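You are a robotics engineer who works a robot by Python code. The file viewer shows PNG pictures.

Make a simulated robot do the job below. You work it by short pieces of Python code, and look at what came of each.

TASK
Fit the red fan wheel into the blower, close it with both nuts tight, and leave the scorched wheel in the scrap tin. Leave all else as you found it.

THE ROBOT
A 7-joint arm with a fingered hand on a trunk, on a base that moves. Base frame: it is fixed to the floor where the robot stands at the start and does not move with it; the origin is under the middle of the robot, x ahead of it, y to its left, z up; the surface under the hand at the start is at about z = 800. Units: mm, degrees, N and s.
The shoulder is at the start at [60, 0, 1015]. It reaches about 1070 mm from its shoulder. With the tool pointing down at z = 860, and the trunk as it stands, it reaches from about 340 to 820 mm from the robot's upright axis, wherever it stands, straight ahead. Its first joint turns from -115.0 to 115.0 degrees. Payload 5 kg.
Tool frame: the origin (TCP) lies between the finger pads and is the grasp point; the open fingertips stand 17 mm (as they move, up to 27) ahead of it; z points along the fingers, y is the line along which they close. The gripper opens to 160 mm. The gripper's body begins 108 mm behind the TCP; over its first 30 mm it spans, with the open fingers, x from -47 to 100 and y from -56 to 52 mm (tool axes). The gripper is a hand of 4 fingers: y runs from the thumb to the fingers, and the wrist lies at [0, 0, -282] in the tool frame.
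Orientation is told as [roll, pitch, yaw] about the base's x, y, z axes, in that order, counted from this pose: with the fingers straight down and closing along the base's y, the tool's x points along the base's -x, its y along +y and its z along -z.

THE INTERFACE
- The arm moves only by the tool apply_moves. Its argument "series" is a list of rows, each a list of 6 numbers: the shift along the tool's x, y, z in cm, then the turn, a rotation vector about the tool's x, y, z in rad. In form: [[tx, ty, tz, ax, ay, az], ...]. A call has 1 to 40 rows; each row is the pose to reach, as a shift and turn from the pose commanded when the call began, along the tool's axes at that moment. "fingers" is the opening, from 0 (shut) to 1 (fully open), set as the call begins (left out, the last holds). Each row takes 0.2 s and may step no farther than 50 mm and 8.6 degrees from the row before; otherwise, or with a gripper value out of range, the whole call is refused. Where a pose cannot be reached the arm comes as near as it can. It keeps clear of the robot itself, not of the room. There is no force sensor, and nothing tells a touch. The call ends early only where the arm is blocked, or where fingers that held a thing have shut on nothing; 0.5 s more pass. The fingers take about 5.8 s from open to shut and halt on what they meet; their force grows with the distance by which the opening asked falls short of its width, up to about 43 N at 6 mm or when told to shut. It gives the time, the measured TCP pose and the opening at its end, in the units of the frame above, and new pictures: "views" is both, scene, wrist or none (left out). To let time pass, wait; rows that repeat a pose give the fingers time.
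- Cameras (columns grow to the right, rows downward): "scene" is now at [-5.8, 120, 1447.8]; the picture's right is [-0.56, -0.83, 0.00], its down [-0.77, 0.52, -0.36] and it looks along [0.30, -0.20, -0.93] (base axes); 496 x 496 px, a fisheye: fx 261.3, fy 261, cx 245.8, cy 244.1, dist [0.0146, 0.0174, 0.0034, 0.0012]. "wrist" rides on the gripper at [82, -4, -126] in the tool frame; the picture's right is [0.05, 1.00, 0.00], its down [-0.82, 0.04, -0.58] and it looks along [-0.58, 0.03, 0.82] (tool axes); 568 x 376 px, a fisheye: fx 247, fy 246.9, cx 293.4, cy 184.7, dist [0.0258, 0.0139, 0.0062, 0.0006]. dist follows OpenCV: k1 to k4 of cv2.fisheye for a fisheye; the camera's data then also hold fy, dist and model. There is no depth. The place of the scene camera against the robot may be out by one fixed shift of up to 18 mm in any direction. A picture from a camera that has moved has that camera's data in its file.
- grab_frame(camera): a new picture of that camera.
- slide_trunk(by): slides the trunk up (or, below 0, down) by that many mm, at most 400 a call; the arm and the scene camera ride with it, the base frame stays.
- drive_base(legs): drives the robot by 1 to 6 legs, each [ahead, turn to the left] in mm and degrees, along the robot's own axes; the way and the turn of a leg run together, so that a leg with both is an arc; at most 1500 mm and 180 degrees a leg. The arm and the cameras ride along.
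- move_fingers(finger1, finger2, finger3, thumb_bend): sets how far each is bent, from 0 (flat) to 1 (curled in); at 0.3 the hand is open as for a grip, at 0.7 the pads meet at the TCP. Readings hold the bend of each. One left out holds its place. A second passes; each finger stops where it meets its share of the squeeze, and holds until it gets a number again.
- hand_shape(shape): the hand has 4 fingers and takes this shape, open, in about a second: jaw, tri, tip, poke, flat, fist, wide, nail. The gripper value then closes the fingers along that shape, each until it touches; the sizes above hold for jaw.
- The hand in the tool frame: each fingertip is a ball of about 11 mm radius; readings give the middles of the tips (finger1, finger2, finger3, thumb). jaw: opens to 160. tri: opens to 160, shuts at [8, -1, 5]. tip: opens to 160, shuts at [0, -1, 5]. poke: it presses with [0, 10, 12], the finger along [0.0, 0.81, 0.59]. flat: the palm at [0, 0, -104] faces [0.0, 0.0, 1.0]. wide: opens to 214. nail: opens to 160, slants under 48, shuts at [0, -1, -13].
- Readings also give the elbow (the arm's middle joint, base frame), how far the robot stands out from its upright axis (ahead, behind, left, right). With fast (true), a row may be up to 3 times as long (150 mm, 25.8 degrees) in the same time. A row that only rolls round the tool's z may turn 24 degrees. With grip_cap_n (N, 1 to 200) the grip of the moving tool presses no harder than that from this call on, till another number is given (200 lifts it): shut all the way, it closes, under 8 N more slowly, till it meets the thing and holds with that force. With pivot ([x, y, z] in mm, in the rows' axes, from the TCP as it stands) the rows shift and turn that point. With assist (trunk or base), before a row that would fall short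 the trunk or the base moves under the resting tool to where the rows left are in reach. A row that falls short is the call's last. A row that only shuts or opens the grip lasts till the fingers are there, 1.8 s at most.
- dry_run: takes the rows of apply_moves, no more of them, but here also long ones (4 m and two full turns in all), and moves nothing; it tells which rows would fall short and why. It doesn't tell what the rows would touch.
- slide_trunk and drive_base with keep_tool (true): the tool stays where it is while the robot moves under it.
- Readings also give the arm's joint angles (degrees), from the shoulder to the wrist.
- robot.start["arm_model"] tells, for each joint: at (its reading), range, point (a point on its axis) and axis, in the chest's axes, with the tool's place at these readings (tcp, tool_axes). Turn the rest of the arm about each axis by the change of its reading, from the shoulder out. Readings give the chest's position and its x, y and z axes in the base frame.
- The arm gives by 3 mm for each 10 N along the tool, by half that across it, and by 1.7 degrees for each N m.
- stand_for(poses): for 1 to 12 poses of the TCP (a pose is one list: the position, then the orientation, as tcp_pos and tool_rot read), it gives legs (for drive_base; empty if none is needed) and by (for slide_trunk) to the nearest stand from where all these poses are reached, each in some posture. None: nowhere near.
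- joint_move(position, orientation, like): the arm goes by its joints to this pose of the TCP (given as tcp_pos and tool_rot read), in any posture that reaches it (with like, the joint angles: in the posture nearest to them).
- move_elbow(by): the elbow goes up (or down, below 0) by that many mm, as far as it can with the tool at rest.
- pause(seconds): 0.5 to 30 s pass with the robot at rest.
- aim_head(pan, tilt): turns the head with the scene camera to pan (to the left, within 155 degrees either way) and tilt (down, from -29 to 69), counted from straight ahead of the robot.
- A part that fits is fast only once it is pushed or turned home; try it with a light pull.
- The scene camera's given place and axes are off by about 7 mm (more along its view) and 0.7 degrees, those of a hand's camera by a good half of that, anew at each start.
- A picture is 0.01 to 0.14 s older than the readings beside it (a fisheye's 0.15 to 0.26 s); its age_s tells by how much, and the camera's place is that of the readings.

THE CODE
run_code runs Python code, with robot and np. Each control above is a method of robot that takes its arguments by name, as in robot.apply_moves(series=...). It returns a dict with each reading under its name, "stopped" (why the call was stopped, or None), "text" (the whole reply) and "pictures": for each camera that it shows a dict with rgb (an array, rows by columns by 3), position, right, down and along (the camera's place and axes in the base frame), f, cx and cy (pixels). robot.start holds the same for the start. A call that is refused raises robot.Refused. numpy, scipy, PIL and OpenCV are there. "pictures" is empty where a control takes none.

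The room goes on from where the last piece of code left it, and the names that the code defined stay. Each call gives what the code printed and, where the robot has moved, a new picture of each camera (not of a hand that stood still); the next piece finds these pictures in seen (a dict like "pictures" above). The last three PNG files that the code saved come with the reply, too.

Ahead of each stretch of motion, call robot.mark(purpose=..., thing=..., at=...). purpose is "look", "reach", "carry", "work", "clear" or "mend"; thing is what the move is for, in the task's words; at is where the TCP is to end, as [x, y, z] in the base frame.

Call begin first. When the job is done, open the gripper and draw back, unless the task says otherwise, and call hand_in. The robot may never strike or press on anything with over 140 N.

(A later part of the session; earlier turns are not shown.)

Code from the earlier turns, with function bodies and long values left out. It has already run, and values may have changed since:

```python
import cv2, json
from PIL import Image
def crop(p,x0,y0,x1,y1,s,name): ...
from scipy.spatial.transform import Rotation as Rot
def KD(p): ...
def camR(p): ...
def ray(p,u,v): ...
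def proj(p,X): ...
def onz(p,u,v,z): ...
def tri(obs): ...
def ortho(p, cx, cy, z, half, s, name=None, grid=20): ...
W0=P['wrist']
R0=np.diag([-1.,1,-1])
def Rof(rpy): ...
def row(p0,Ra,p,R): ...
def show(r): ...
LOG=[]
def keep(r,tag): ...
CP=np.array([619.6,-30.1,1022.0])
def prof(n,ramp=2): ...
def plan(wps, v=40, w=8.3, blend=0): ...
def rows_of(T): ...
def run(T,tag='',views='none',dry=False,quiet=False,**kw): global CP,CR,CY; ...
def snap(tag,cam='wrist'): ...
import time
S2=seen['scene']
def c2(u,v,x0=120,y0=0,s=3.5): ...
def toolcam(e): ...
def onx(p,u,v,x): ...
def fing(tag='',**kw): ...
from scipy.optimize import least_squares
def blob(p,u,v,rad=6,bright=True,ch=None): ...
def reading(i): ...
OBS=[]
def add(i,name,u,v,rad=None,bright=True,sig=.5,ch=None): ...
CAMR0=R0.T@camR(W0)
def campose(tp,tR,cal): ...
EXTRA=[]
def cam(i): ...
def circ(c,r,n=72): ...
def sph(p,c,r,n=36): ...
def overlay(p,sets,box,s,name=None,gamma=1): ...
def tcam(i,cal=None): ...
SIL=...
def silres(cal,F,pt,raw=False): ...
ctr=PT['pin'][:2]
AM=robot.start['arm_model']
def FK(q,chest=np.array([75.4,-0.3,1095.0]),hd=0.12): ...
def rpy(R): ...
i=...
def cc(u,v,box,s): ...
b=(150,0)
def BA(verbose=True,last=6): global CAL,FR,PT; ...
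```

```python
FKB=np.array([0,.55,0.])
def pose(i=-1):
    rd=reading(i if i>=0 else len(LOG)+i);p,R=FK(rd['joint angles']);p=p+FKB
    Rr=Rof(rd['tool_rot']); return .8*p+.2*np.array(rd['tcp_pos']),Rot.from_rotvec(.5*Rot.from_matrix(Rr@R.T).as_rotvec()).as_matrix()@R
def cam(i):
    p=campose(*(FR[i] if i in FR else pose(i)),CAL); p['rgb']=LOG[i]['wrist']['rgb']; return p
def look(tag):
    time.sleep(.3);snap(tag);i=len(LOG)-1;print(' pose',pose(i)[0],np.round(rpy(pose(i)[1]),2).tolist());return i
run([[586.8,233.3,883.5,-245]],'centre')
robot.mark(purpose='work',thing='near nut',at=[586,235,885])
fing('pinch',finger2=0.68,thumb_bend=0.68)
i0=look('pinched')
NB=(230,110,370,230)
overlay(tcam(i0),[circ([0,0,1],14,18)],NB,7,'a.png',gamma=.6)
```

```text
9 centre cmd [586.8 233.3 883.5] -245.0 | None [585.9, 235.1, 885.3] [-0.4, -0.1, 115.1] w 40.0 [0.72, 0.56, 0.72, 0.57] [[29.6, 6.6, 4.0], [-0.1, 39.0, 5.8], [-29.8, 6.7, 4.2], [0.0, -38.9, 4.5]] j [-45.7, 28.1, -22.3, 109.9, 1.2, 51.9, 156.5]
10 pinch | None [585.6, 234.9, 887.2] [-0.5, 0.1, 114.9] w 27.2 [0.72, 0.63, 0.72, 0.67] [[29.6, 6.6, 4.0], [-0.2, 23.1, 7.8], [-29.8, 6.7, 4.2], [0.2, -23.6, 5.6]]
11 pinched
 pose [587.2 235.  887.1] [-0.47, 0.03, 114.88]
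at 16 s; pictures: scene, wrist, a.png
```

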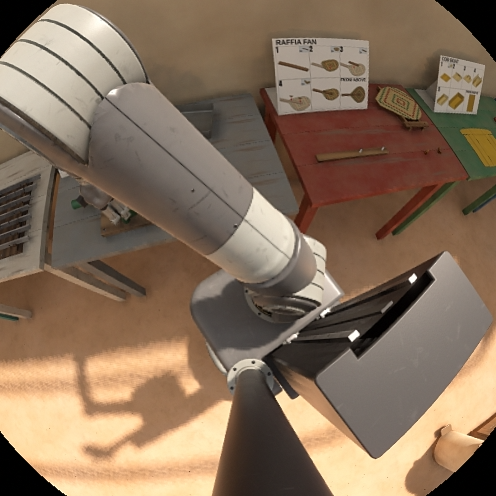

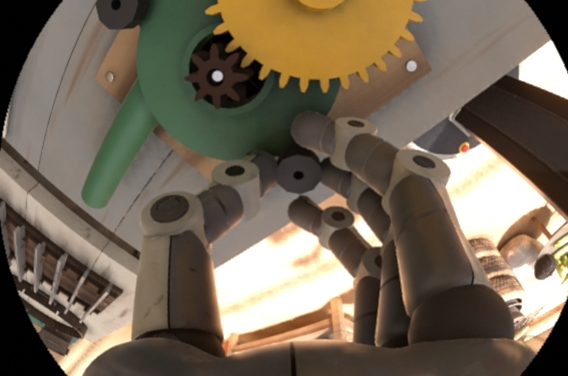

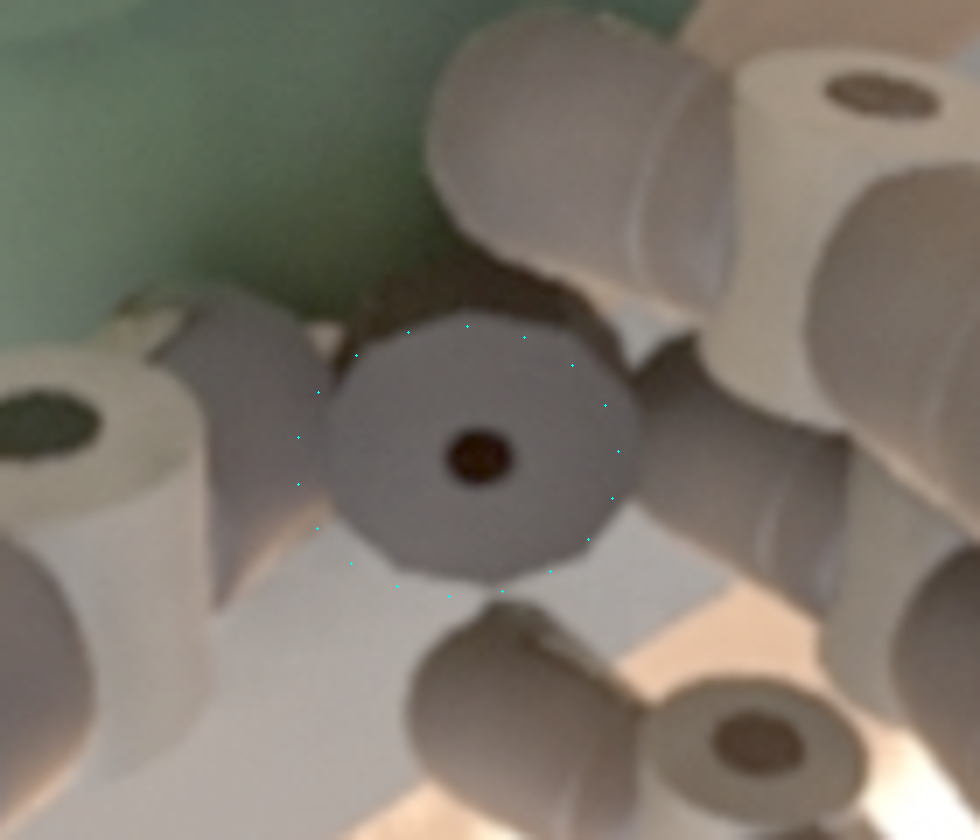

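```python
r=run(plan([[586.6,233.5,886,-235],[586.4,233.5,887,-120]]),'turn1a')
i1=look('t1a')
def nutview(i,z=2,half=30,s=9,gamma=.55):
    p=tcam(i);n=int(2*half*s);ii,jj=np.mgrid[0:n,0:n]
    X=np.stack([half-(ii+.5)/s,-half+(jj+.5)/s,np.full(ii.shape,z,float)],-1).reshape(-1,3)
    uv=proj(p,X).reshape(n,n,2).astype(np.float32)
    im=cv2.remap((255*(np.asarray(p['rgb'])/255.)**gamma).astype(np.uint8),uv[...,0],uv[...,1],cv2.INTER_CUBIC)
    cv2.drawMarker(im,(n//2,n//2),(0,255,255),0,12,1);cv2.putText(im,str(i),(5,20),0,.7,(0,255,255),2);return im
def nuts(*ii,name='a.png',**kw): Image.fromarray(np.hstack([nutview(i,**kw) for i in ii])).save(name)
nuts(i0,i1)
```

```text
12 turn1a cmd [586.4 233.5 887. ] -120.0 | None [583.9, 229.6, 888.5] [0.2, -0.4, -120.2] w 28.0 [0.72, 0.64, 0.72, 0.67] [[29.6, 6.6, 4.0], [0.1, 21.2, 8.9], [-29.8, 6.7, 4.2], [-1.0, -23.9, 6.9]] j [-23.3, 26.0, 4.6, 110.2, -17.1, 51.4, 46.8]
13 t1a
 pose [584.8 229.5 888.1] [0.25, -0.4, -120.21]
at 20 s; pictures: scene, wrist, a.png
```

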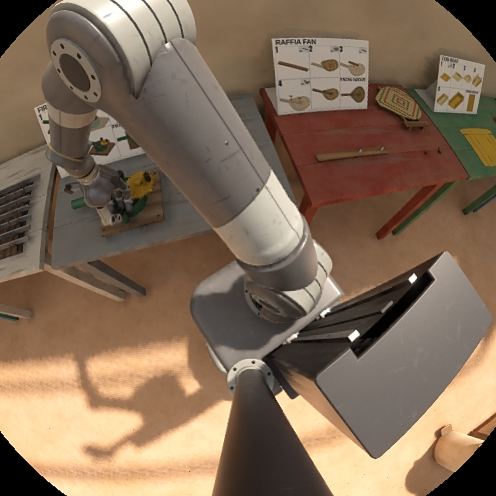

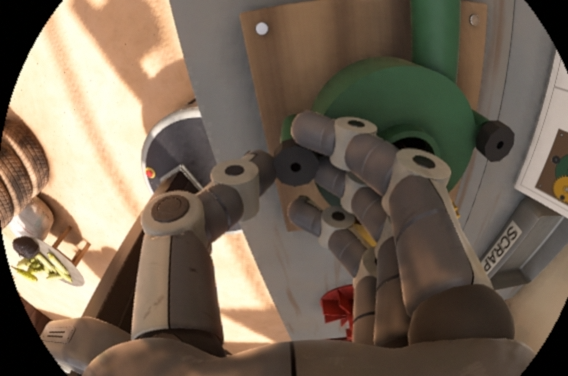

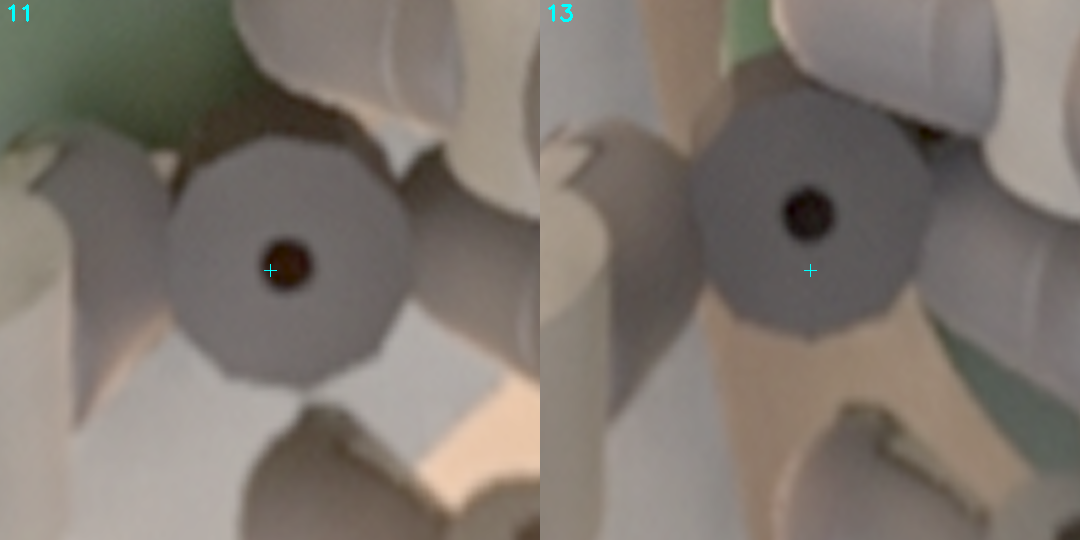

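```python
add(11,'pin',217,76,9);add(11,'s_nr',411,66,9);add(11,'s_fl',109.5,77,sig=1);add(11,'nut2',116,4,6,False);add(11,'nut1',298,175,8,False)
add(13,'s_nl',262,28,9);add(13,'s_fl',474,20,sig=1);add(13,'nut2',500,144,6,False)
BA()
def zaxis(i,u,v,xy):
    p=cam(i);d=ray(p,u,v);o=p['position'];t=(np.array(xy[:2])-o[:2])@d[:2]/(d[:2]@d[:2]);X=o+t*d;return X,X[:2]-xy[:2]
print(zaxis(13,*blob(cam(13),296,167,8,False),PT['nut1']))
overlay(cam(13),[circ([650.3,197.5,866],64),circ([650.3,197.5,874],26.5),circ(PT['nut2'],14,24),circ(PT['nut2']-[0,0,12],14,24)],(220,0,530,260),4,'a.png',gamma=.6)
crop(seen['scene'],60,130,180,240,8,'b.png')
```

```text
cal [81.48, -5.02, -124.39, 0.1, 0.17, -0.12] sd [0.46, 0.55, 0.93, 0.14, 0.16, 0.14] cost 38.2
nut1 [585.8 235.  883.2] sd [0.5 0.5 1.2] []
nut2 [724.3 183.8 883.2] sd [0.8 0.6 1.2] [(3, [0.9, -0.7]), (6, [-0.0, -1.3]), (13, [-0.9, 0.6])]
pin [650.1 197.1 894.9] sd [0.4 0.5 1.4] []
red [ 515.4 -100.3  872.4] sd [0.8 1.1 2.2] []
s_fl [762.9 257.2 820. ] sd [1.  0.8 1.3] [(13, [-0.1, 1.0])]
s_fr [695.2  76.3 820. ] sd [1.3 1.1 1.3] []
s_nl [602.9 315.8 820.1] sd [0.6 0.8 1.3] [(3, [-0.4, 1.0]), (6, [0.9, 0.0]), (13, [0.3, -1.1])]
s_nr [536.7 137.  820. ] sd [0.5 0.5 1.3] []
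frame 1 [ 619.9  -29.4 1022.4] -read [0.2 0.7 0.9] -cmd [0.3 0.7 0.4] -fk [-0.1  0.3 -0.6] [-0.01, 0.04, 0.06]
frame 3 [640.1 192.2 985.5] -read [ 1.  -0.1  1.1] -cmd [0.1 2.2 0.5] -fk [-0.1  0.8  0.3] [-0.43, -0.15, -109.51]
frame 6 [585.7 239.1 926.7] -read [-0.2  0.3 -1. ] -cmd [-0.3  1.1  1.7] -fk [-0.3  0.6  0.3] [0.32, -0.11, 115.38]
frame 8 [585.9 236.7 885.4] -read [1.5 0.2 0.2] -cmd [-0.9  1.9  1.4] -fk [0.1 0.7 0.8] [0.24, -0.06, 115.44]
frame 11 [587.8 235.3 887.3] -read [2.2 0.4 0.1] -cmd [1.  2.  3.8] -fk [0.1 0.8 0.3] [-0.51, 0.12, 114.97]
frame 13 [583.8 229.1 887.7] -read [-0.1 -0.5 -0.8] -cmd [-2.6 -4.4  0.7] -fk [-1.2  0.2 -0.3] [0.2, -0.38, -120.94]
(array([586.8, 234.5, 885.7]), array([ 1. , -0.5]))
at 20 s; pictures: a.png, b.png
```

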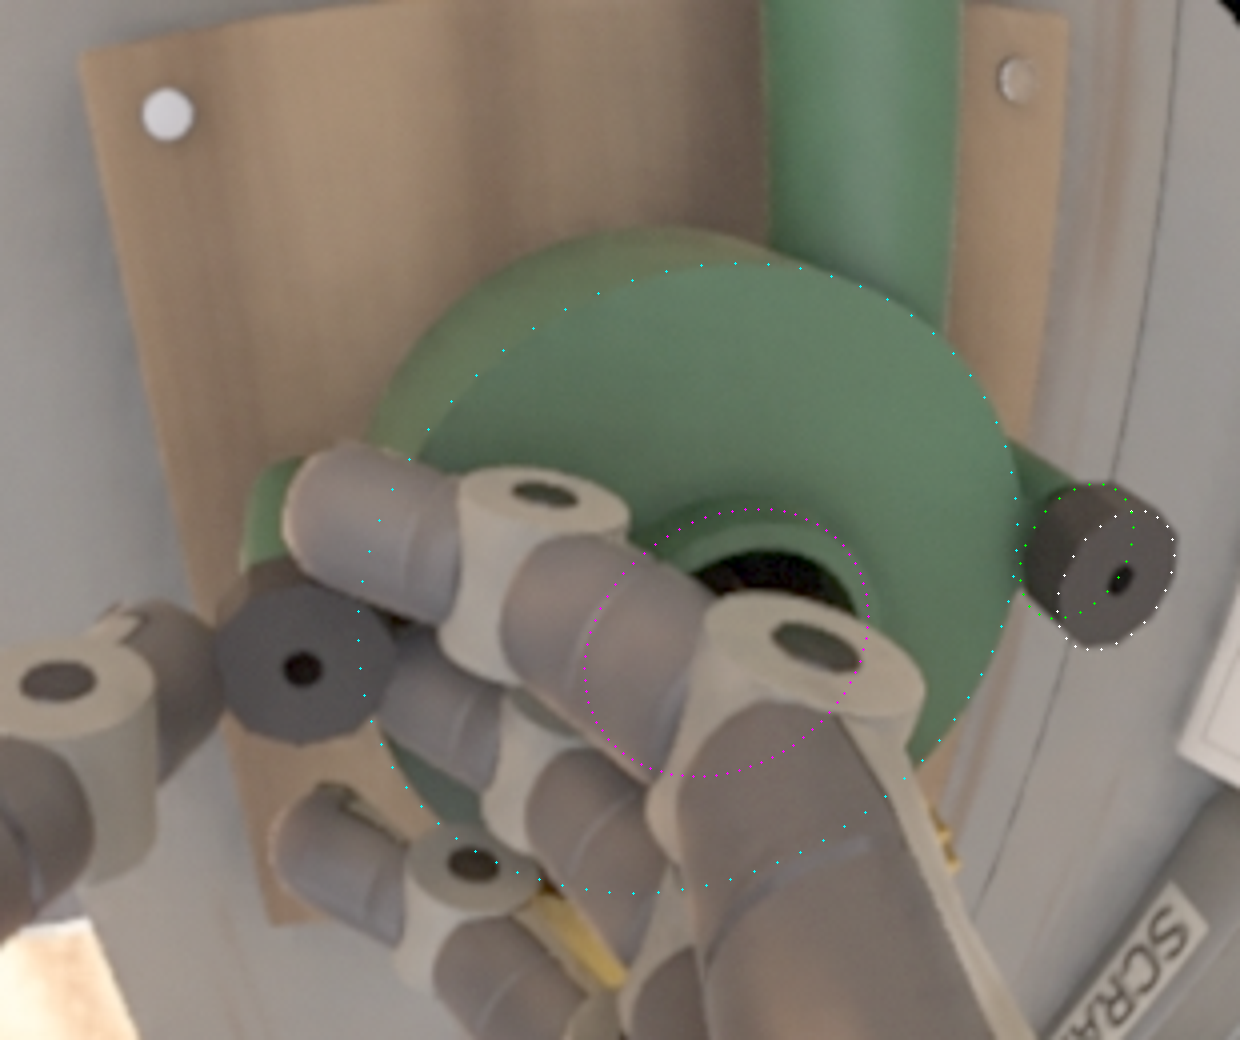

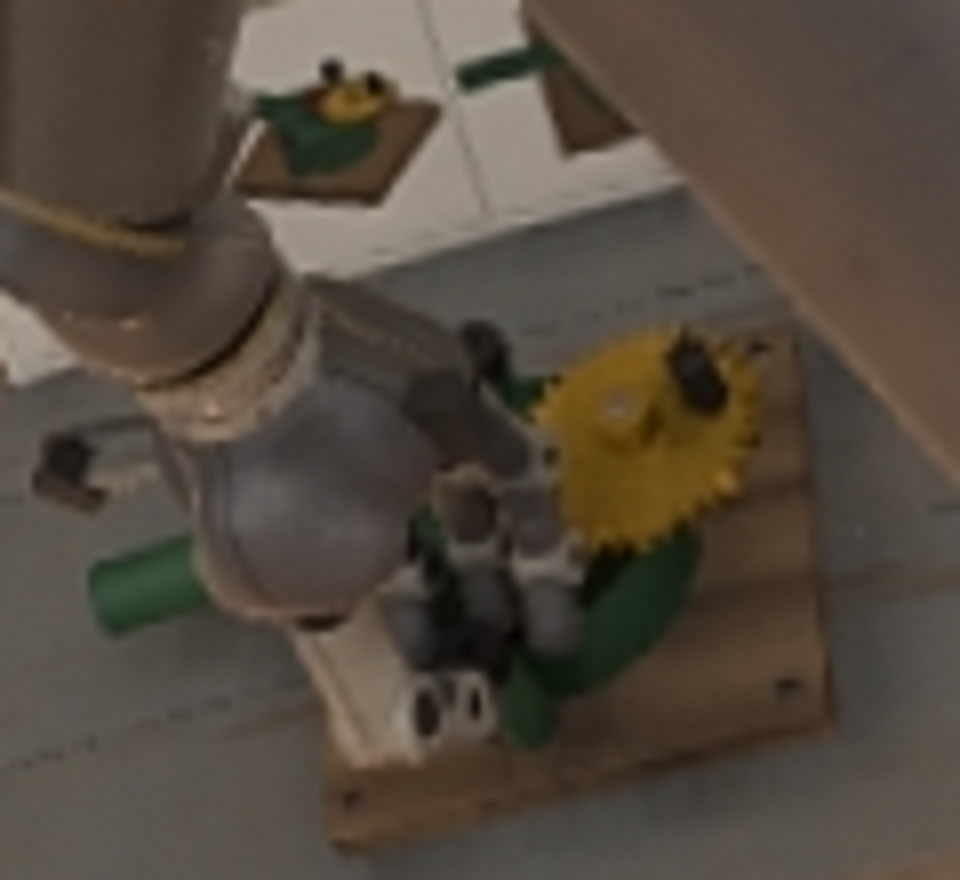

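```python
def shift(a,b,box):
    x0,y0,x1,y1=box
    A=np.asarray(a['rgb'])[y0:y1,x0:x1].astype(np.float32);B=np.asarray(b['rgb'])[y0:y1,x0:x1].astype(np.float32)
    f=lambda Q:(Q[...,0]-Q[...,2])/(Q.mean(2)+10)
    M=np.eye(2,3,dtype=np.float32);c,M=cv2.findTransformECC(f(A),f(B),M,cv2.MOTION_TRANSLATION,(3,100,1e-5),None,3);return round(c,3),np.round(M[:,2].astype(float),2).tolist()
S3=seen['scene']
for bx in [(94,224,118,242),(150,208,172,228),(40,250,70,280)]: print(bx,shift(S2,S3,bx))
def campose(tp,tR,cal):
    p=dict(W0);R=tR@Rot.from_rotvec(cal[3:6],degrees=True).as_matrix()@CAMR0
    p.update(position=tp+tR@cal[:3],right=R[:,0],down=R[:,1],along=R[:,2])
    if len(cal)>6: p.update(f=W0['f']+cal[6],fy=W0['fy']+cal[6]+cal[10],cx=W0['cx']+cal[7],cy=W0['cy']+cal[8],dist=W0['dist']+[cal[9]/100,0,0,0])
    return p
C0=np.r_[82,-4,-126,np.zeros(8)];CS=np.array([2.5,2.5,3,.4,.4,.4,2,1.5,1.5,1,.3]);NC=11
def BA(verbose=True,last=6):
    global CAL,PT,FR
    fr=sorted({o[0] for o in OBS}); names=sorted({o[1] for o in OBS if sum(q[1]==o[1] for q in OBS)>1})
    x0=np.r_[C0,np.zeros(6*len(fr)),np.concatenate([PT[n] if n in PT else tri([(LOG[o[0]]['wrist'],o[2],o[3]) for o in OBS if o[1]==n])[0] for n in names])]
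    fk={i:FK(reading(i)['joint angles']) for i in fr if i>0}
    RD={i:(np.array(reading(i)['tcp_pos']),Rof(reading(i)['tool_rot'])) for i in fr}
    OB={i:[o for o in OBS if o[0]==i and o[1] in names] for i in fr}
    def un(x):
        F={}
        for k,i in enumerate(fr):
            d=x[NC+6*k:NC+6+6*k];F[i]=(RD[i][0]+d[:3],Rot.from_rotvec(d[3:],degrees=True).as_matrix()@RD[i][1])
        return x[:NC],F,dict(zip(names,x[NC+6*len(fr):].reshape(-1,3)))
    def res(x):
        cal,F,pt=un(x); out=[(cal-C0)/CS,x[NC:NC+6*len(fr)]/np.tile([1.1,1.1,1.1,.12,.12,.12],len(fr))]
        for i in fr:
            out.append((F[i][0]+F[i][1]@[82,-4,-126]-LOG[i]['wrist']['position']+[1.3,1.8,.6])/1.2)
            if i in fk: out.append((F[i][0]-fk[i][0]-FKB)/.8)
            if OB[i]: out.append(((proj(campose(*F[i],cal),[pt[o[1]] for o in OB[i]])-[o[2:4] for o in OB[i]])/np.array([[o[4]] for o in OB[i]])).ravel())
        for f in EXTRA: out.append(np.atleast_1d(f(cal,F,pt)))
        return np.concatenate(out)
    s=least_squares(res,x0,loss='soft_l1',f_scale=2,max_nfev=12); CAL,FR,PT=un(s.x)
    sd=np.sqrt(np.diag(np.linalg.inv(s.jac.T@s.jac)))
    if verbose:
        print('cal',np.round(CAL,2).tolist(),'sd',np.round(sd[:NC],2).tolist(),'cost',round(s.cost,1))
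        for k,n in enumerate(names): print(n,PT[n],'sd',sd[NC+6*len(fr)+3*k:][:3],[(o[0],np.round(proj(campose(*FR[o[0]],CAL),PT[n])[0]-o[2:4],1).tolist()) for o in OBS if o[1]==n and np.abs(proj(campose(*FR[o[0]],CAL),PT[n])[0]-o[2:4]).max()>.7])
        for i in fr[-last:]: print('frame',i,FR[i][0],'-read',FR[i][0]-reading(i)['tcp_pos'],'-cmd',FR[i][0]-LOG[i]['cmd'][0],'-fk',FR[i][0]-fk.get(i,FR[i])[0],np.round(rpy(FR[i][1]),2).tolist())
BA()
print(zaxis(13,*blob(cam(13),296,167,8,False),PT['nut1']))
print(np.round(rpy(camR(LOG[13]['wrist'])@CAMR0.T),2).tolist(),np.round(rpy(FK(reading(13)['joint angles'])[1]),2).tolist())
print([o for o in OBS if o[0]==13],blob(seen['wrist'],262,28,9),blob(seen['wrist'],500,144,6,False))
```

```text
(94, 224, 118, 242) (0.99, [-0.29, 0.23])
(150, 208, 172, 228) (0.984, [-0.34, 0.09])
(40, 250, 70, 280) (0.996, [-0.05, 0.06])
cal [81.3, -5.06, -124.78, 0.12, 0.37, -0.17, -0.13, 0.05, -0.28, 0.65, 0.01] sd [0.62, 0.59, 1.19, 0.24, 0.28, 0.18, 1.25, 1.14, 1.17, 0.56, 0.29] cost 34.2
nut1 [585.5 235.  882.7] sd [0.5 0.5 1.2] []
nut2 [724.2 184.  882.7] sd [0.7 0.6 1.2] [(3, [0.7, -0.7]), (6, [-0.1, -1.4]), (13, [-1.0, 0.6])]
pin [650.1 197.1 894.3] sd [0.4 0.4 1.4] []
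red [ 515.4 -100.9  871. ] sd [0.8 1.  2.4] []
s_fl [762.7 257.4 819.3] sd [1.  0.8 1.3] [(13, [-0.1, 1.0])]
s_fr [694.7  76.4 819.4] sd [1.4 1.2 1.3] []
s_nl [602.6 315.9 819.4] sd [0.6 0.7 1.3] [(3, [-0.4, 0.9]), (6, [1.1, 0.2]), (13, [0.3, -1.0])]
s_nr [536.5 136.8 819.4] sd [0.5 0.4 1.3] []
frame 1 [ 619.8  -29.5 1022.6] -read [0.1 0.6 1.1] -cmd [0.2 0.6 0.6] -fk [-0.3  0.3 -0.4] [0.01, 0.03, 0.11]
frame 3 [640.  192.  985.2] -read [ 0.9 -0.3  0.8] -cmd [-0.   2.   0.2] -fk [-0.2  0.6  0. ] [-0.43, -0.12, -109.49]
frame 6 [585.5 239.  926.5] -read [-0.4  0.2 -1.2] -cmd [-0.5  1.   1.5] -fk [-0.5  0.5  0.1] [0.32, -0.11, 115.36]
frame 8 [585.7 236.5 885.2] -read [ 1.3  0.  -0. ] -cmd [-1.1  1.7  1.2] -fk [-0.1  0.5  0.5] [0.22, -0.08, 115.42]
frame 11 [587.6 235.  887.1] -read [ 2.   0.1 -0.1] -cmd [0.8 1.7 3.6] -fk [-0.1  0.6  0.1] [-0.54, 0.11, 114.94]
frame 13 [583.9 229.1 887.6] -read [-0.  -0.5 -0.9] -cmd [-2.5 -4.4  0.6] -fk [-1.2  0.2 -0.4] [0.2, -0.36, -120.81]
(array([586.7, 234.4, 885.3]), array([ 1.2, -0.6]))
[0.35, -0.63, -120.05] [0.3, -0.4, -120.21]
[(13, 's_nl', 261.2599654375241, 28.133520188083807, 0.5), (13, 's_fl', 474, 20, 1), (13, 'nut2', 499.6517717274047, 144.5881768561512, 0.5)] (261.2620713824843, 28.1295729553654) (499.6335448550015, 144.60876964108675)
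at 20 s; pictures: none, as the robot has not moved
```

```python
O13=[o for o in OBS if o[0]==13];OBS[:]=[o for o in OBS if o[0]!=13]
CS[6:]=[.7,.7,.7,.3,.1]
BA()
for o in O13: print(o[1],onz(cam(13),o[2],o[3],PT[o[1]][2])-PT[o[1]])
uv=blob(cam(13),296,167,8,False)
for dz in (0,1,2,3): print(dz,onz(cam(13),*uv,PT['nut1'][2]+dz)-PT['nut1'])
a=ortho(cam(3),700,230,818,200,2.5,grid=0);b=ortho(cam(13),700,230,818,200,2.5,grid=0)
Image.fromarray(np.dstack([a[...,0],b[...,0],b[...,0]])).save('a.png')
```

```text
cal [81.7, -5.16, -124.21, 0.06, 0.02, -0.16, -0.15, 0.04, 0.14, -0.06, -0.0] sd [0.51, 0.58, 1.02, 0.18, 0.21, 0.15, 0.64, 0.65, 0.65, 0.27, 0.1] cost 13.5
nut1 [585.7 234.6 883.7] sd [0.5 0.5 1.2] []
nut2 [723.1 183.2 883.7] sd [0.8 0.6 1.2] [(6, [0.6, -1.4])]
pin [649.8 196.8 894.9] sd [0.4 0.4 1.4] []
red [ 515.3 -100.4  872.6] sd [0.8 1.  2.2] []
s_fl [762.3 256.6 820. ] sd [1.  0.8 1.3] []
s_fr [695.5  76.4 820. ] sd [1.3 1.1 1.4] []
s_nl [603.4 316.3 820. ] sd [0.7 0.9 1.3] []
s_nr [536.6 136.9 820. ] sd [0.5 0.4 1.3] []
frame 0 [544.6 -31.  941.8] -read [ 0.3  0.3 -0.7] -cmd [ 0.3 -0.4 -0.7] -fk [0. 0. 0.] [0.02, -0.02, -0.11]
frame 1 [ 619.7  -29.6 1022.5] -read [0.  0.5 1. ] -cmd [0.1 0.5 0.5] -fk [-0.3  0.2 -0.6] [-0.02, 0.04, 0.05]
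frame 3 [639.8 191.8 985.2] -read [ 0.7 -0.5  0.8] -cmd [-0.2  1.8  0.2] -fk [-0.4  0.5 -0. ] [-0.42, -0.1, -109.61]
frame 6 [585.5 238.9 926.3] -read [-0.4  0.1 -1.4] -cmd [-0.5  0.9  1.3] -fk [-0.5  0.4 -0.1] [0.33, -0.12, 115.33]
frame 8 [585.7 236.6 885.2] -read [ 1.3  0.1 -0. ] -cmd [-1.1  1.8  1.2] -fk [-0.1  0.6  0.6] [0.21, -0.08, 115.37]
frame 11 [587.5 235.1 886.9] -read [ 1.9  0.2 -0.3] -cmd [0.7 1.8 3.4] -fk [-0.2  0.6 -0.1] [-0.51, 0.08, 114.91]
s_nl [-1.2 -0.6  0. ]
s_fl [2.  4.1 0. ]
nut2 [3.9 3.  0. ]
0 [ 1.3 -0.9  0. ]
1 [ 1.6 -0.4  1. ]
2 [1.9 0.1 2. ]
3 [2.1 0.7 3. ]
at 20 s; pictures: a.png
```

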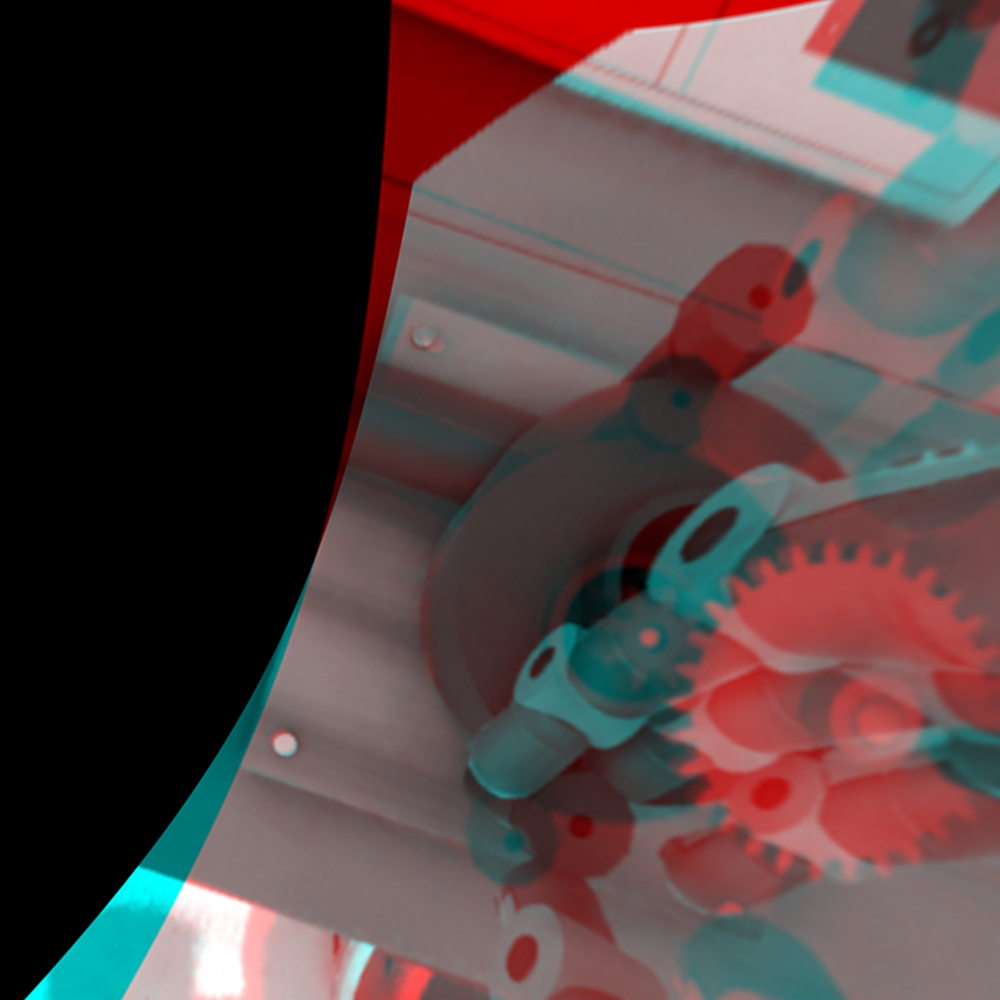

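```python
robot.mark(purpose='mend',thing='near nut',at=[587,234,886])
fing('open',finger2=0.585,thumb_bend=0.595)
i2=look('opened')
def polyfit(i,c0=(0,0),z=2,r0=13.3):
    # fit a decagon to the nut's top face, tool frame; returns x,y,apothem,angle
    p=tcam(i);g=cv2.GaussianBlur(np.asarray(p['rgb']).astype(np.float32),(0,0),.7)**.5
    def sc(q):
        a=np.radians(q[3]+36*np.arange(10))[:,None];t=np.linspace(-.3,.3,7)[None,:]*q[2]
        def smp(r):
            X=np.stack([q[0]+r*np.cos(a)-t*np.sin(a),q[1]+r*np.sin(a)+t*np.cos(a),z+0*t*a],-1).reshape(-1,3)
            uv=proj(p,X);return np.stack([map_coordinates(g[...,k],uv[:,::-1].T,order=1) for k in range(3)],1)
        return -np.sqrt(np.linalg.norm(smp(q[2]+.4)-smp(q[2]-.4),axis=1)+.02).mean()
    best=min((minimize(sc,[c0[0],c0[1],r0,a],method='Nelder-Mead',options={'initial_simplex':np.array([c0[0],c0[1],r0,a])+np.vstack([np.zeros(4),np.diag([.5,.5,.3,4])])}) for a in (0,9,18,27)),key=lambda s:s.fun)
    q=best.x;q[3]%=36;return q
from scipy.ndimage import map_coordinates
from scipy.optimize import minimize
def nutinfo(i,uv=(297,173),z=2):
    uv=blob(tcam(i),*uv,9,False);c=onz(tcam(i),*uv,z);q=polyfit(i,c[:2],z);yaw=rpy(pose(i)[1])[2]
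    print(i,'hole',np.round(uv,1),c[:2],'poly',np.round(q,2).tolist(),'world ang',round((yaw-q[3])%36,1));return uv
nutinfo(8);nutinfo(11);nutinfo(13,(296,167));nutinfo(i2,(296,170))
nuts(8,13,i2,s=7)
```

```text
14 open | None [587.7, 234.4, 890.1] [0.5, 0.2, -120.0] w 40.6 [0.72, 0.57, 0.72, 0.59] [[29.6, 6.6, 4.0], [0.3, 33.0, 11.8], [-29.8, 6.7, 4.2], [-0.1, -40.5, 5.8]]
15 opened
 pose [587.6 234.3 889.7] [0.5, 0.21, -119.99]
8 hole [296.6 173.5] [1.5 0.9] poly [1.79, 0.84, 13.86, 9.14] world ang 34.2
11 hole [298.  174.8] [0.6 1.8] poly [0.84, 1.85, 13.67, 10.26] world ang 32.6
13 hole [295.2 166.9] [ 6.2 -0.3] poly [6.58, -0.23, 13.68, 19.95] world ang 3.8
15 hole [296.8 174.8] [0.6 1. ] poly [0.83, 1.12, 13.56, 17.62] world ang 6.4
at 21 s; pictures: scene, wrist, a.png
```

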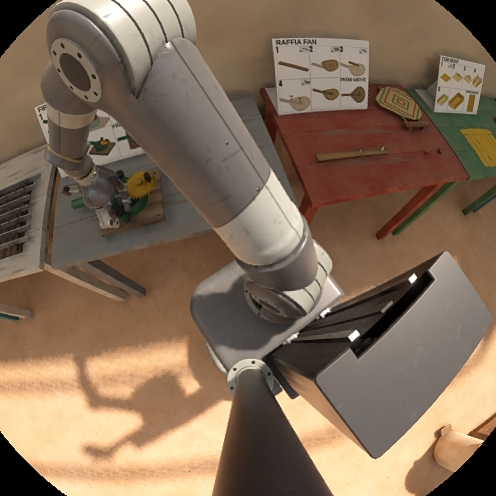

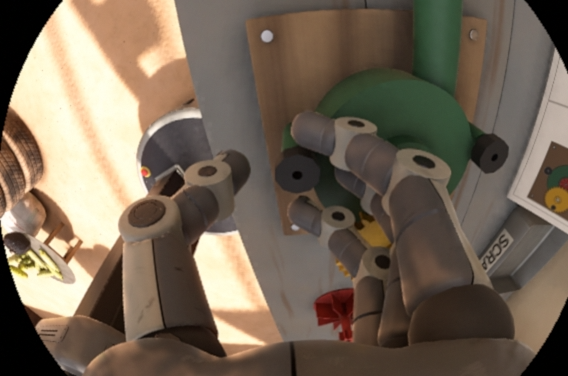

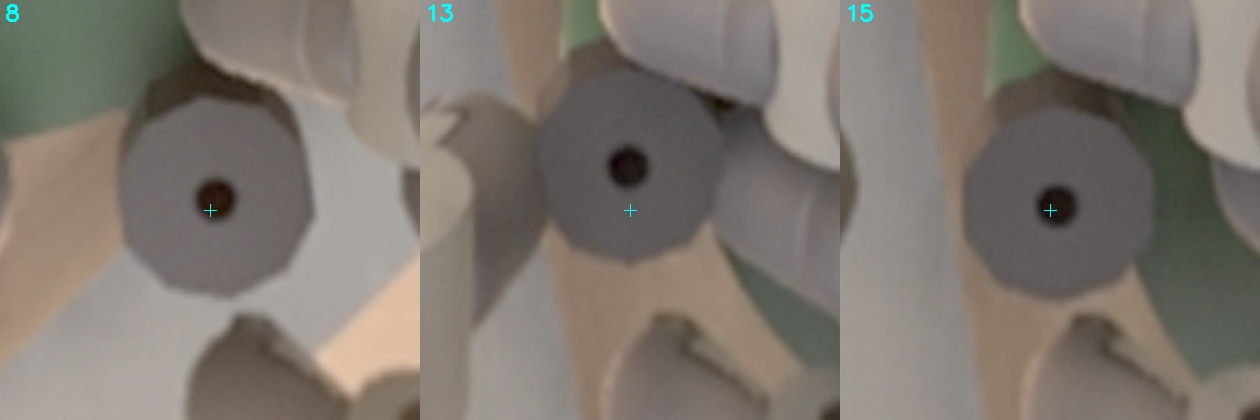

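```python
PT0={k:v.copy() for k,v in PT.items()};BC=np.array([650.,197.,0])
def bmove(X,q): return (np.array(X)-BC)@Rot.from_euler('z',q[2],degrees=True).as_matrix().T+BC+[q[0],q[1],q[3] if len(q)>3 else 0]
def boardfit(i,obs):
    p=cam(i);uv={n:(blob(p,*o) if len(o)>2 else o) for n,o in obs.items()}
    f=lambda q:np.r_[np.concatenate([proj(p,bmove(PT0[n],q))[0]-uv[n] for n in uv])/.5,q[3]/.5]
    s=least_squares(f,np.zeros(4));print('board',i,np.round(s.x,2).tolist(),'res',s.fun*.5);return s.x
BQ=boardfit(13,{'s_nl':(262,28,9),'s_fl':(474,20),'nut2':(500,144,6,False)})
print(zaxis(13,295.2,166.9,bmove(PT0['nut1'],BQ)))
BQ=boardfit(15,{'s_nl':(266,37,9),'s_fl':(472,35),'nut2':(492,153,6,False)})
print(zaxis(15,296.8,174.8,bmove(PT0['nut1'],BQ)),bmove(PT0['nut1'],BQ))
overlay(cam(15),[bmove(circ([650,197,866],64),BQ),bmove(circ([650,197,878],26.5),BQ),bmove(circ(PT0['s_nr'],4,12),BQ),bmove(circ(PT0['s_fl'],4,12),BQ)],(220,0,530,290),4,'a.png',gamma=.6)
```

```text
board 13 [3.04, 0.88, 1.88, 0.48] res [ 0.5 -0.1 -0.6 -0.2 -0.   0.2  0.5]
(array([587.1, 233.6, 883.6]), array([-0.5,  0.3]))
board 15 [2.53, -2.19, 0.05, 0.57] res [ 0.4  0.2  0.3 -0.4 -0.8 -0.2  0.6]
(array([588. , 232.4, 884.5]), array([-0.3,  0.1])) [588.2 232.3 884.2]
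at 21 s; pictures: a.png
```

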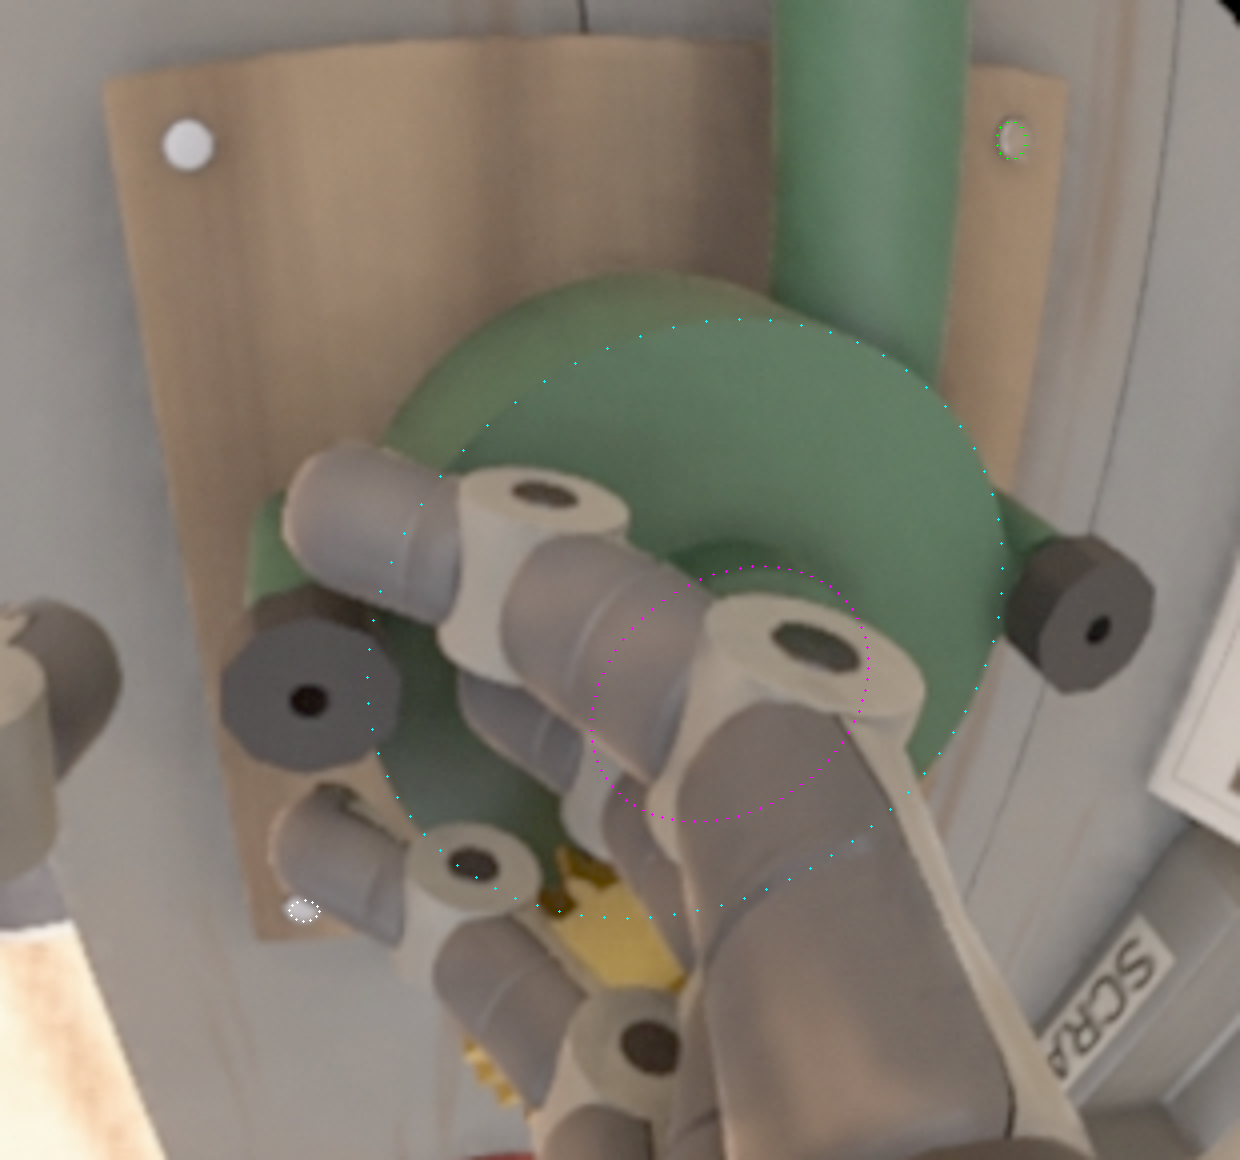

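```python
robot.mark(purpose='work',thing='near nut',at=[588,232,889])
run([[588.1,231.4,887.5,-120]],'centre',grip_cap_n=15)
fing('pinch',finger2=0.68,thumb_bend=0.68)
i0=look('pinched');nutinfo(i0,z=4)
nuts(i0,z=4)
```

```text
16 centre cmd [588.1 231.4 887.5] -120.0 | None [588.6, 232.0, 889.0] [0.4, 0.1, -119.9] w 40.4 [0.72, 0.6, 0.72, 0.59] [[29.6, 6.6, 4.0], [0.1, 29.0, 10.4], [-29.8, 6.7, 4.2], [-0.1, -40.5, 5.8]] j [-23.1, 26.1, 4.8, 109.8, -16.8, 51.2, 46.4]
17 pinch | None [584.5, 234.6, 888.0] [0.1, 0.0, -120.0] w 27.2 [0.72, 0.63, 0.72, 0.66] [[29.6, 6.6, 4.0], [-0.2, 24.4, 9.0], [-29.8, 6.7, 4.2], [-0.5, -23.7, 6.3]]
18 pinched
 pose [585.4 234.  887.9] [0.03, 0.01, -119.99]
18 hole [296.  173.3] [0.4 0.6] poly [0.41, 0.84, 13.72, 17.52] world ang 6.5
at 23 s; pictures: scene, wrist, a.png
```

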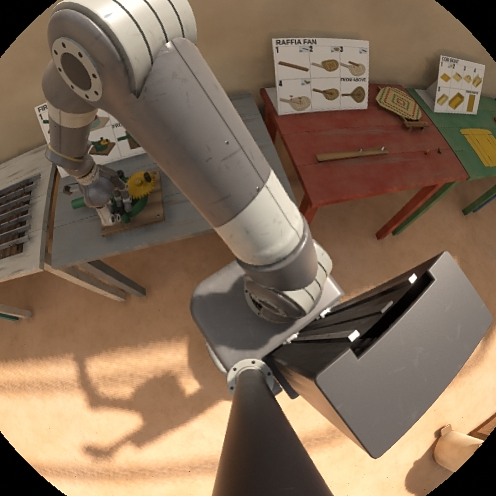

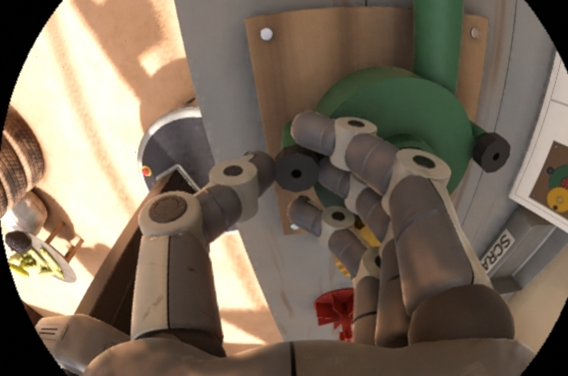

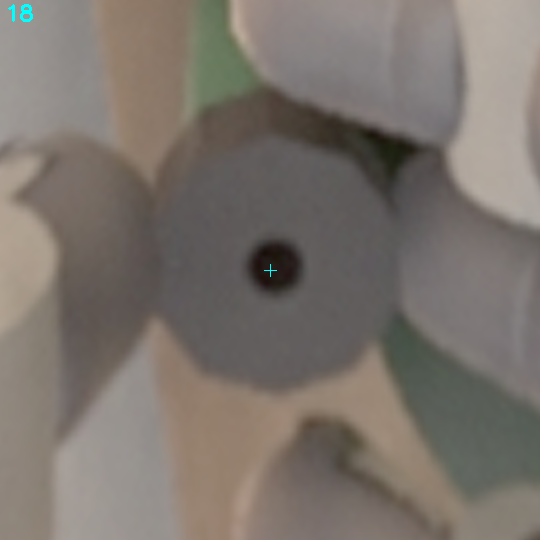

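```python
BQ=boardfit(18,{'s_nl':(266,34,9),'s_fl':(474,33),'nut2':(492,152,6,False)})
print(zaxis(18,296.,173.3,bmove(PT0['nut1'],BQ)),bmove(PT0['nut1'],BQ))
# profile across the table seams/edge on z=800
n=np.array([np.cos(np.radians(-20.5)),np.sin(np.radians(-20.5)),0]);t=np.array([-n[1],n[0],0])
def across(i,c,L=25,w=15,edge=False):
    p=cam(i);s=np.arange(-L,L,.1);X=np.array(c)+s[:,None,None]*n+np.linspace(-w,w,15)[None,:,None]*t
    uv=proj(p,X.reshape(-1,3))
    if uv[:,1].min()<0: return None
    g=map_coordinates(np.asarray(p['rgb']).mean(2),uv[:,::-1].T,order=3).reshape(len(s),-1).mean(1)
    return round(float(s[np.argmax(np.abs(np.gradient(g)))] if edge else s[np.argmin(g-np.polyval(np.polyfit(s,g,2),s))]),1)
c1=onz(cam(15),348,6,800);c2_=onz(cam(15),206,100,800);c3=onz(cam(15),505,70,800);c4=onz(cam(15),545,100,803);print(c1,c2_,c3,c4)
for i in (3,13,15,18): print(i,across(i,c1,15,2),across(i,c2_,edge=True),across(i,c3,15),across(i,c4,edge=True),reading(i)['robot x, y, heading'],reading(i)['chest position'],reading(i)['chest axes'])
S4=seen['scene']
for bx in [(94,224,118,242),(150,208,172,228),(40,250,70,280),(66,194,84,214)]: print(bx,shift(S2,S3,bx),shift(S2,S4,bx))
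```

```text
board 18 [0.2, -0.58, 0.12, -0.05] res [ 0.1  0.1  0.3 -0.5 -0.3  0.3 -0.1]
(array([585.9, 233.8, 883.5]), array([ 0.1, -0. ])) [585.9 233.9 883.6]
[673.9 308.7 800. ] [528.6 293.5 800. ] [815.1 202.5 800. ] [876.7 148.5 803. ]
3 None -11.4 -3.7 -14.3 [76.6, 1.8, -0.1] [75.5, -0.5, 1094.9] [[1.0, 0.0022, -0.0001], [-0.0022, 1.0, -0.0002], [0.0001, 0.0002, 1.0]]
13 None -9.9 -2.5 -8.8 [76.6, 1.8, -0.1] [73.4, -1.0, 1095.4] [[1.0, 0.0019, 0.0007], [-0.0019, 1.0, 0.0007], [-0.0007, -0.0007, 1.0]]
15 14.5 -8.5 0.9 -6.3 [76.6, 1.8, -0.1] [74.9, -0.9, 1096.6] [[1.0, 0.0019, 0.0002], [-0.0019, 1.0, 0.0001], [-0.0002, -0.0001, 1.0]]
18 11.3 -10.9 -3.7 -11.5 [76.5, 1.8, -0.1] [74.6, -0.5, 1096.5] [[1.0, 0.0025, 0.0004], [-0.0025, 1.0, -0.0003], [-0.0004, 0.0003, 1.0]]
(94, 224, 118, 242) (0.99, [-0.29, 0.23]) (0.986, [-0.05, 0.04])
(150, 208, 172, 228) (0.984, [-0.34, 0.09]) (0.994, [-0.09, -0.17])
(40, 250, 70, 280) (0.996, [-0.05, 0.06]) (0.995, [-0.02, -0.24])
(66, 194, 84, 214) (0.956, [-1.01, 0.39]) (0.95, [-1.04, 0.78])
at 23 s; pictures: none, as the robot has not moved
```

```python
r=run(plan([[586.5,233,887.5,-110],[586,233.5,887.5,-66]]),'turn1b')
i1=look('t1b');nutinfo(i1,z=4)
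nuts(i0,i1,z=4)
```

```text
19 turn1b cmd [586.  233.5 887.5] -66.0 | None [582.7, 232.9, 888.8] [0.0, -0.3, -66.3] w 26.1 [0.72, 0.62, 0.72, 0.67] [[29.6, 6.6, 4.0], [0.2, 26.3, 8.8], [-29.8, 6.7, 4.2], [0.0, -21.1, 5.1]] j [-14.1, 26.8, 16.0, 110.2, -24.3, 51.9, -1.1]
20 t1b
 pose [583.6 232.5 887.9] [-0.06, -0.3, -66.34]
20 hole [300.3 174.2] [-0.1  3.3] poly [-0.15, 3.51, 13.85, 21.05] world ang 20.6
at 25 s; pictures: scene, wrist, a.png
```

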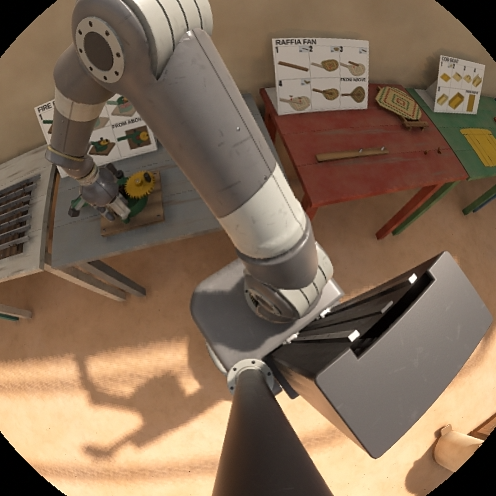

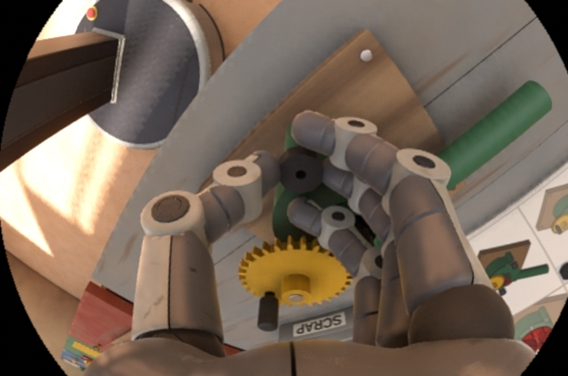

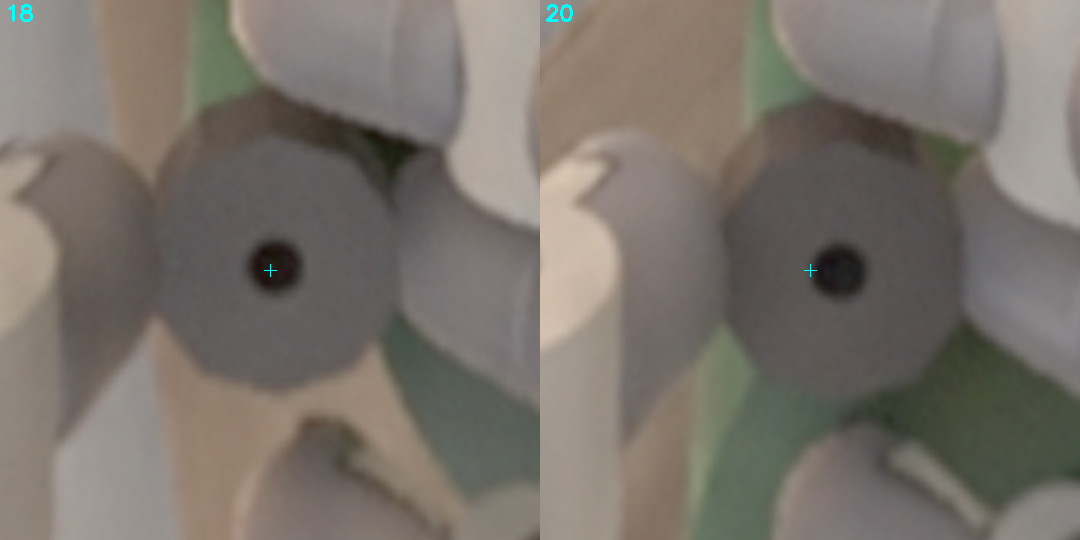

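```python
def roll(yaw,dz=0,tag='roll',w=22,**kw):
    try: return run(plan([[CP[0],CP[1],CP[2]+dz,yaw]],w=w),tag,**kw)
    except robot.Refused as e:
        print('refused',e); return run(plan([[CP[0],CP[1],CP[2],yaw]],w=w),tag,**kw)
r=roll(105,1.0)
i2=look('t1c');uv=nutinfo(i2,z=4)
nuts(i1,i2,z=4)
```

```text
21 roll cmd [586.  233.5 888.5] 105.0 | None [589.8, 233.1, 889.0] [-0.4, 0.0, 104.9] w 25.7 [0.72, 0.62, 0.72, 0.67] [[29.6, 6.6, 4.0], [-0.3, 24.3, 9.0], [-29.8, 6.7, 4.2], [0.8, -20.8, 6.3]] j [12.4, 36.1, 50.0, 109.7, -51.8, 59.3, -154.9]
22 t1c
 pose [589.1 233.8 888.8] [-0.42, 0.02, 104.98]
22 hole [299.9 176.6] [-1.9  3.1] poly [-1.75, 2.97, 13.87, 30.32] world ang 2.7
at 27 s; pictures: scene, wrist, a.png
```

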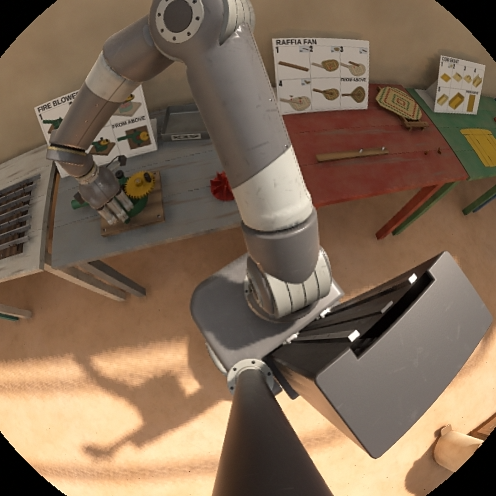

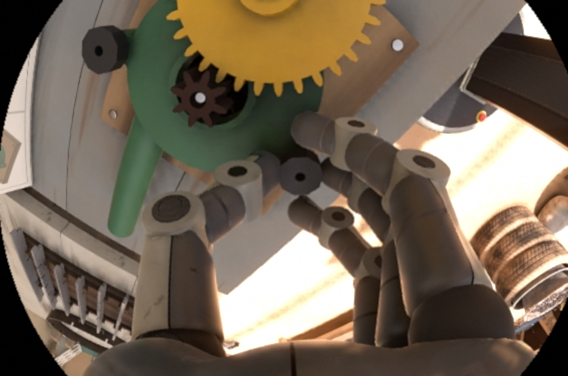

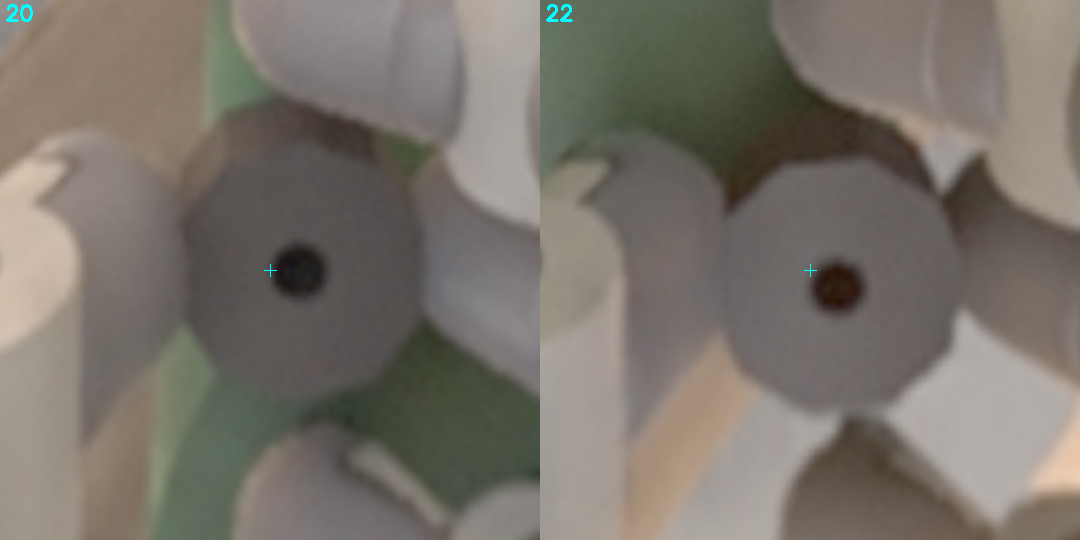

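```python
BQ=boardfit(22,{'s_nr':(398,45,9),'s_fl':(112.5,114.5),'nut2':(98,51,7,False),'pin':(199,98,9)})
print(zaxis(22,*uv,bmove(PT0['nut1'],BQ)),bmove(PT0['nut1'],BQ))
overlay(cam(22),[],(70,0,350,210),4.5,'a.png',gamma=.55);overlay(cam(20),[],(220,180,380,345),7,'b.png',gamma=.55);
```

```text
board 22 [1.17, 2.02, 1.5, 0.51] res [-0.2 -0.   0.5 -0.   0.3 -0.2 -0.3  0.1  0.5]
(array([585.6, 234.8, 884.9]), array([-0.3, -0.1])) [585.9 234.9 884.2]
at 27 s; pictures: a.png, b.png
```

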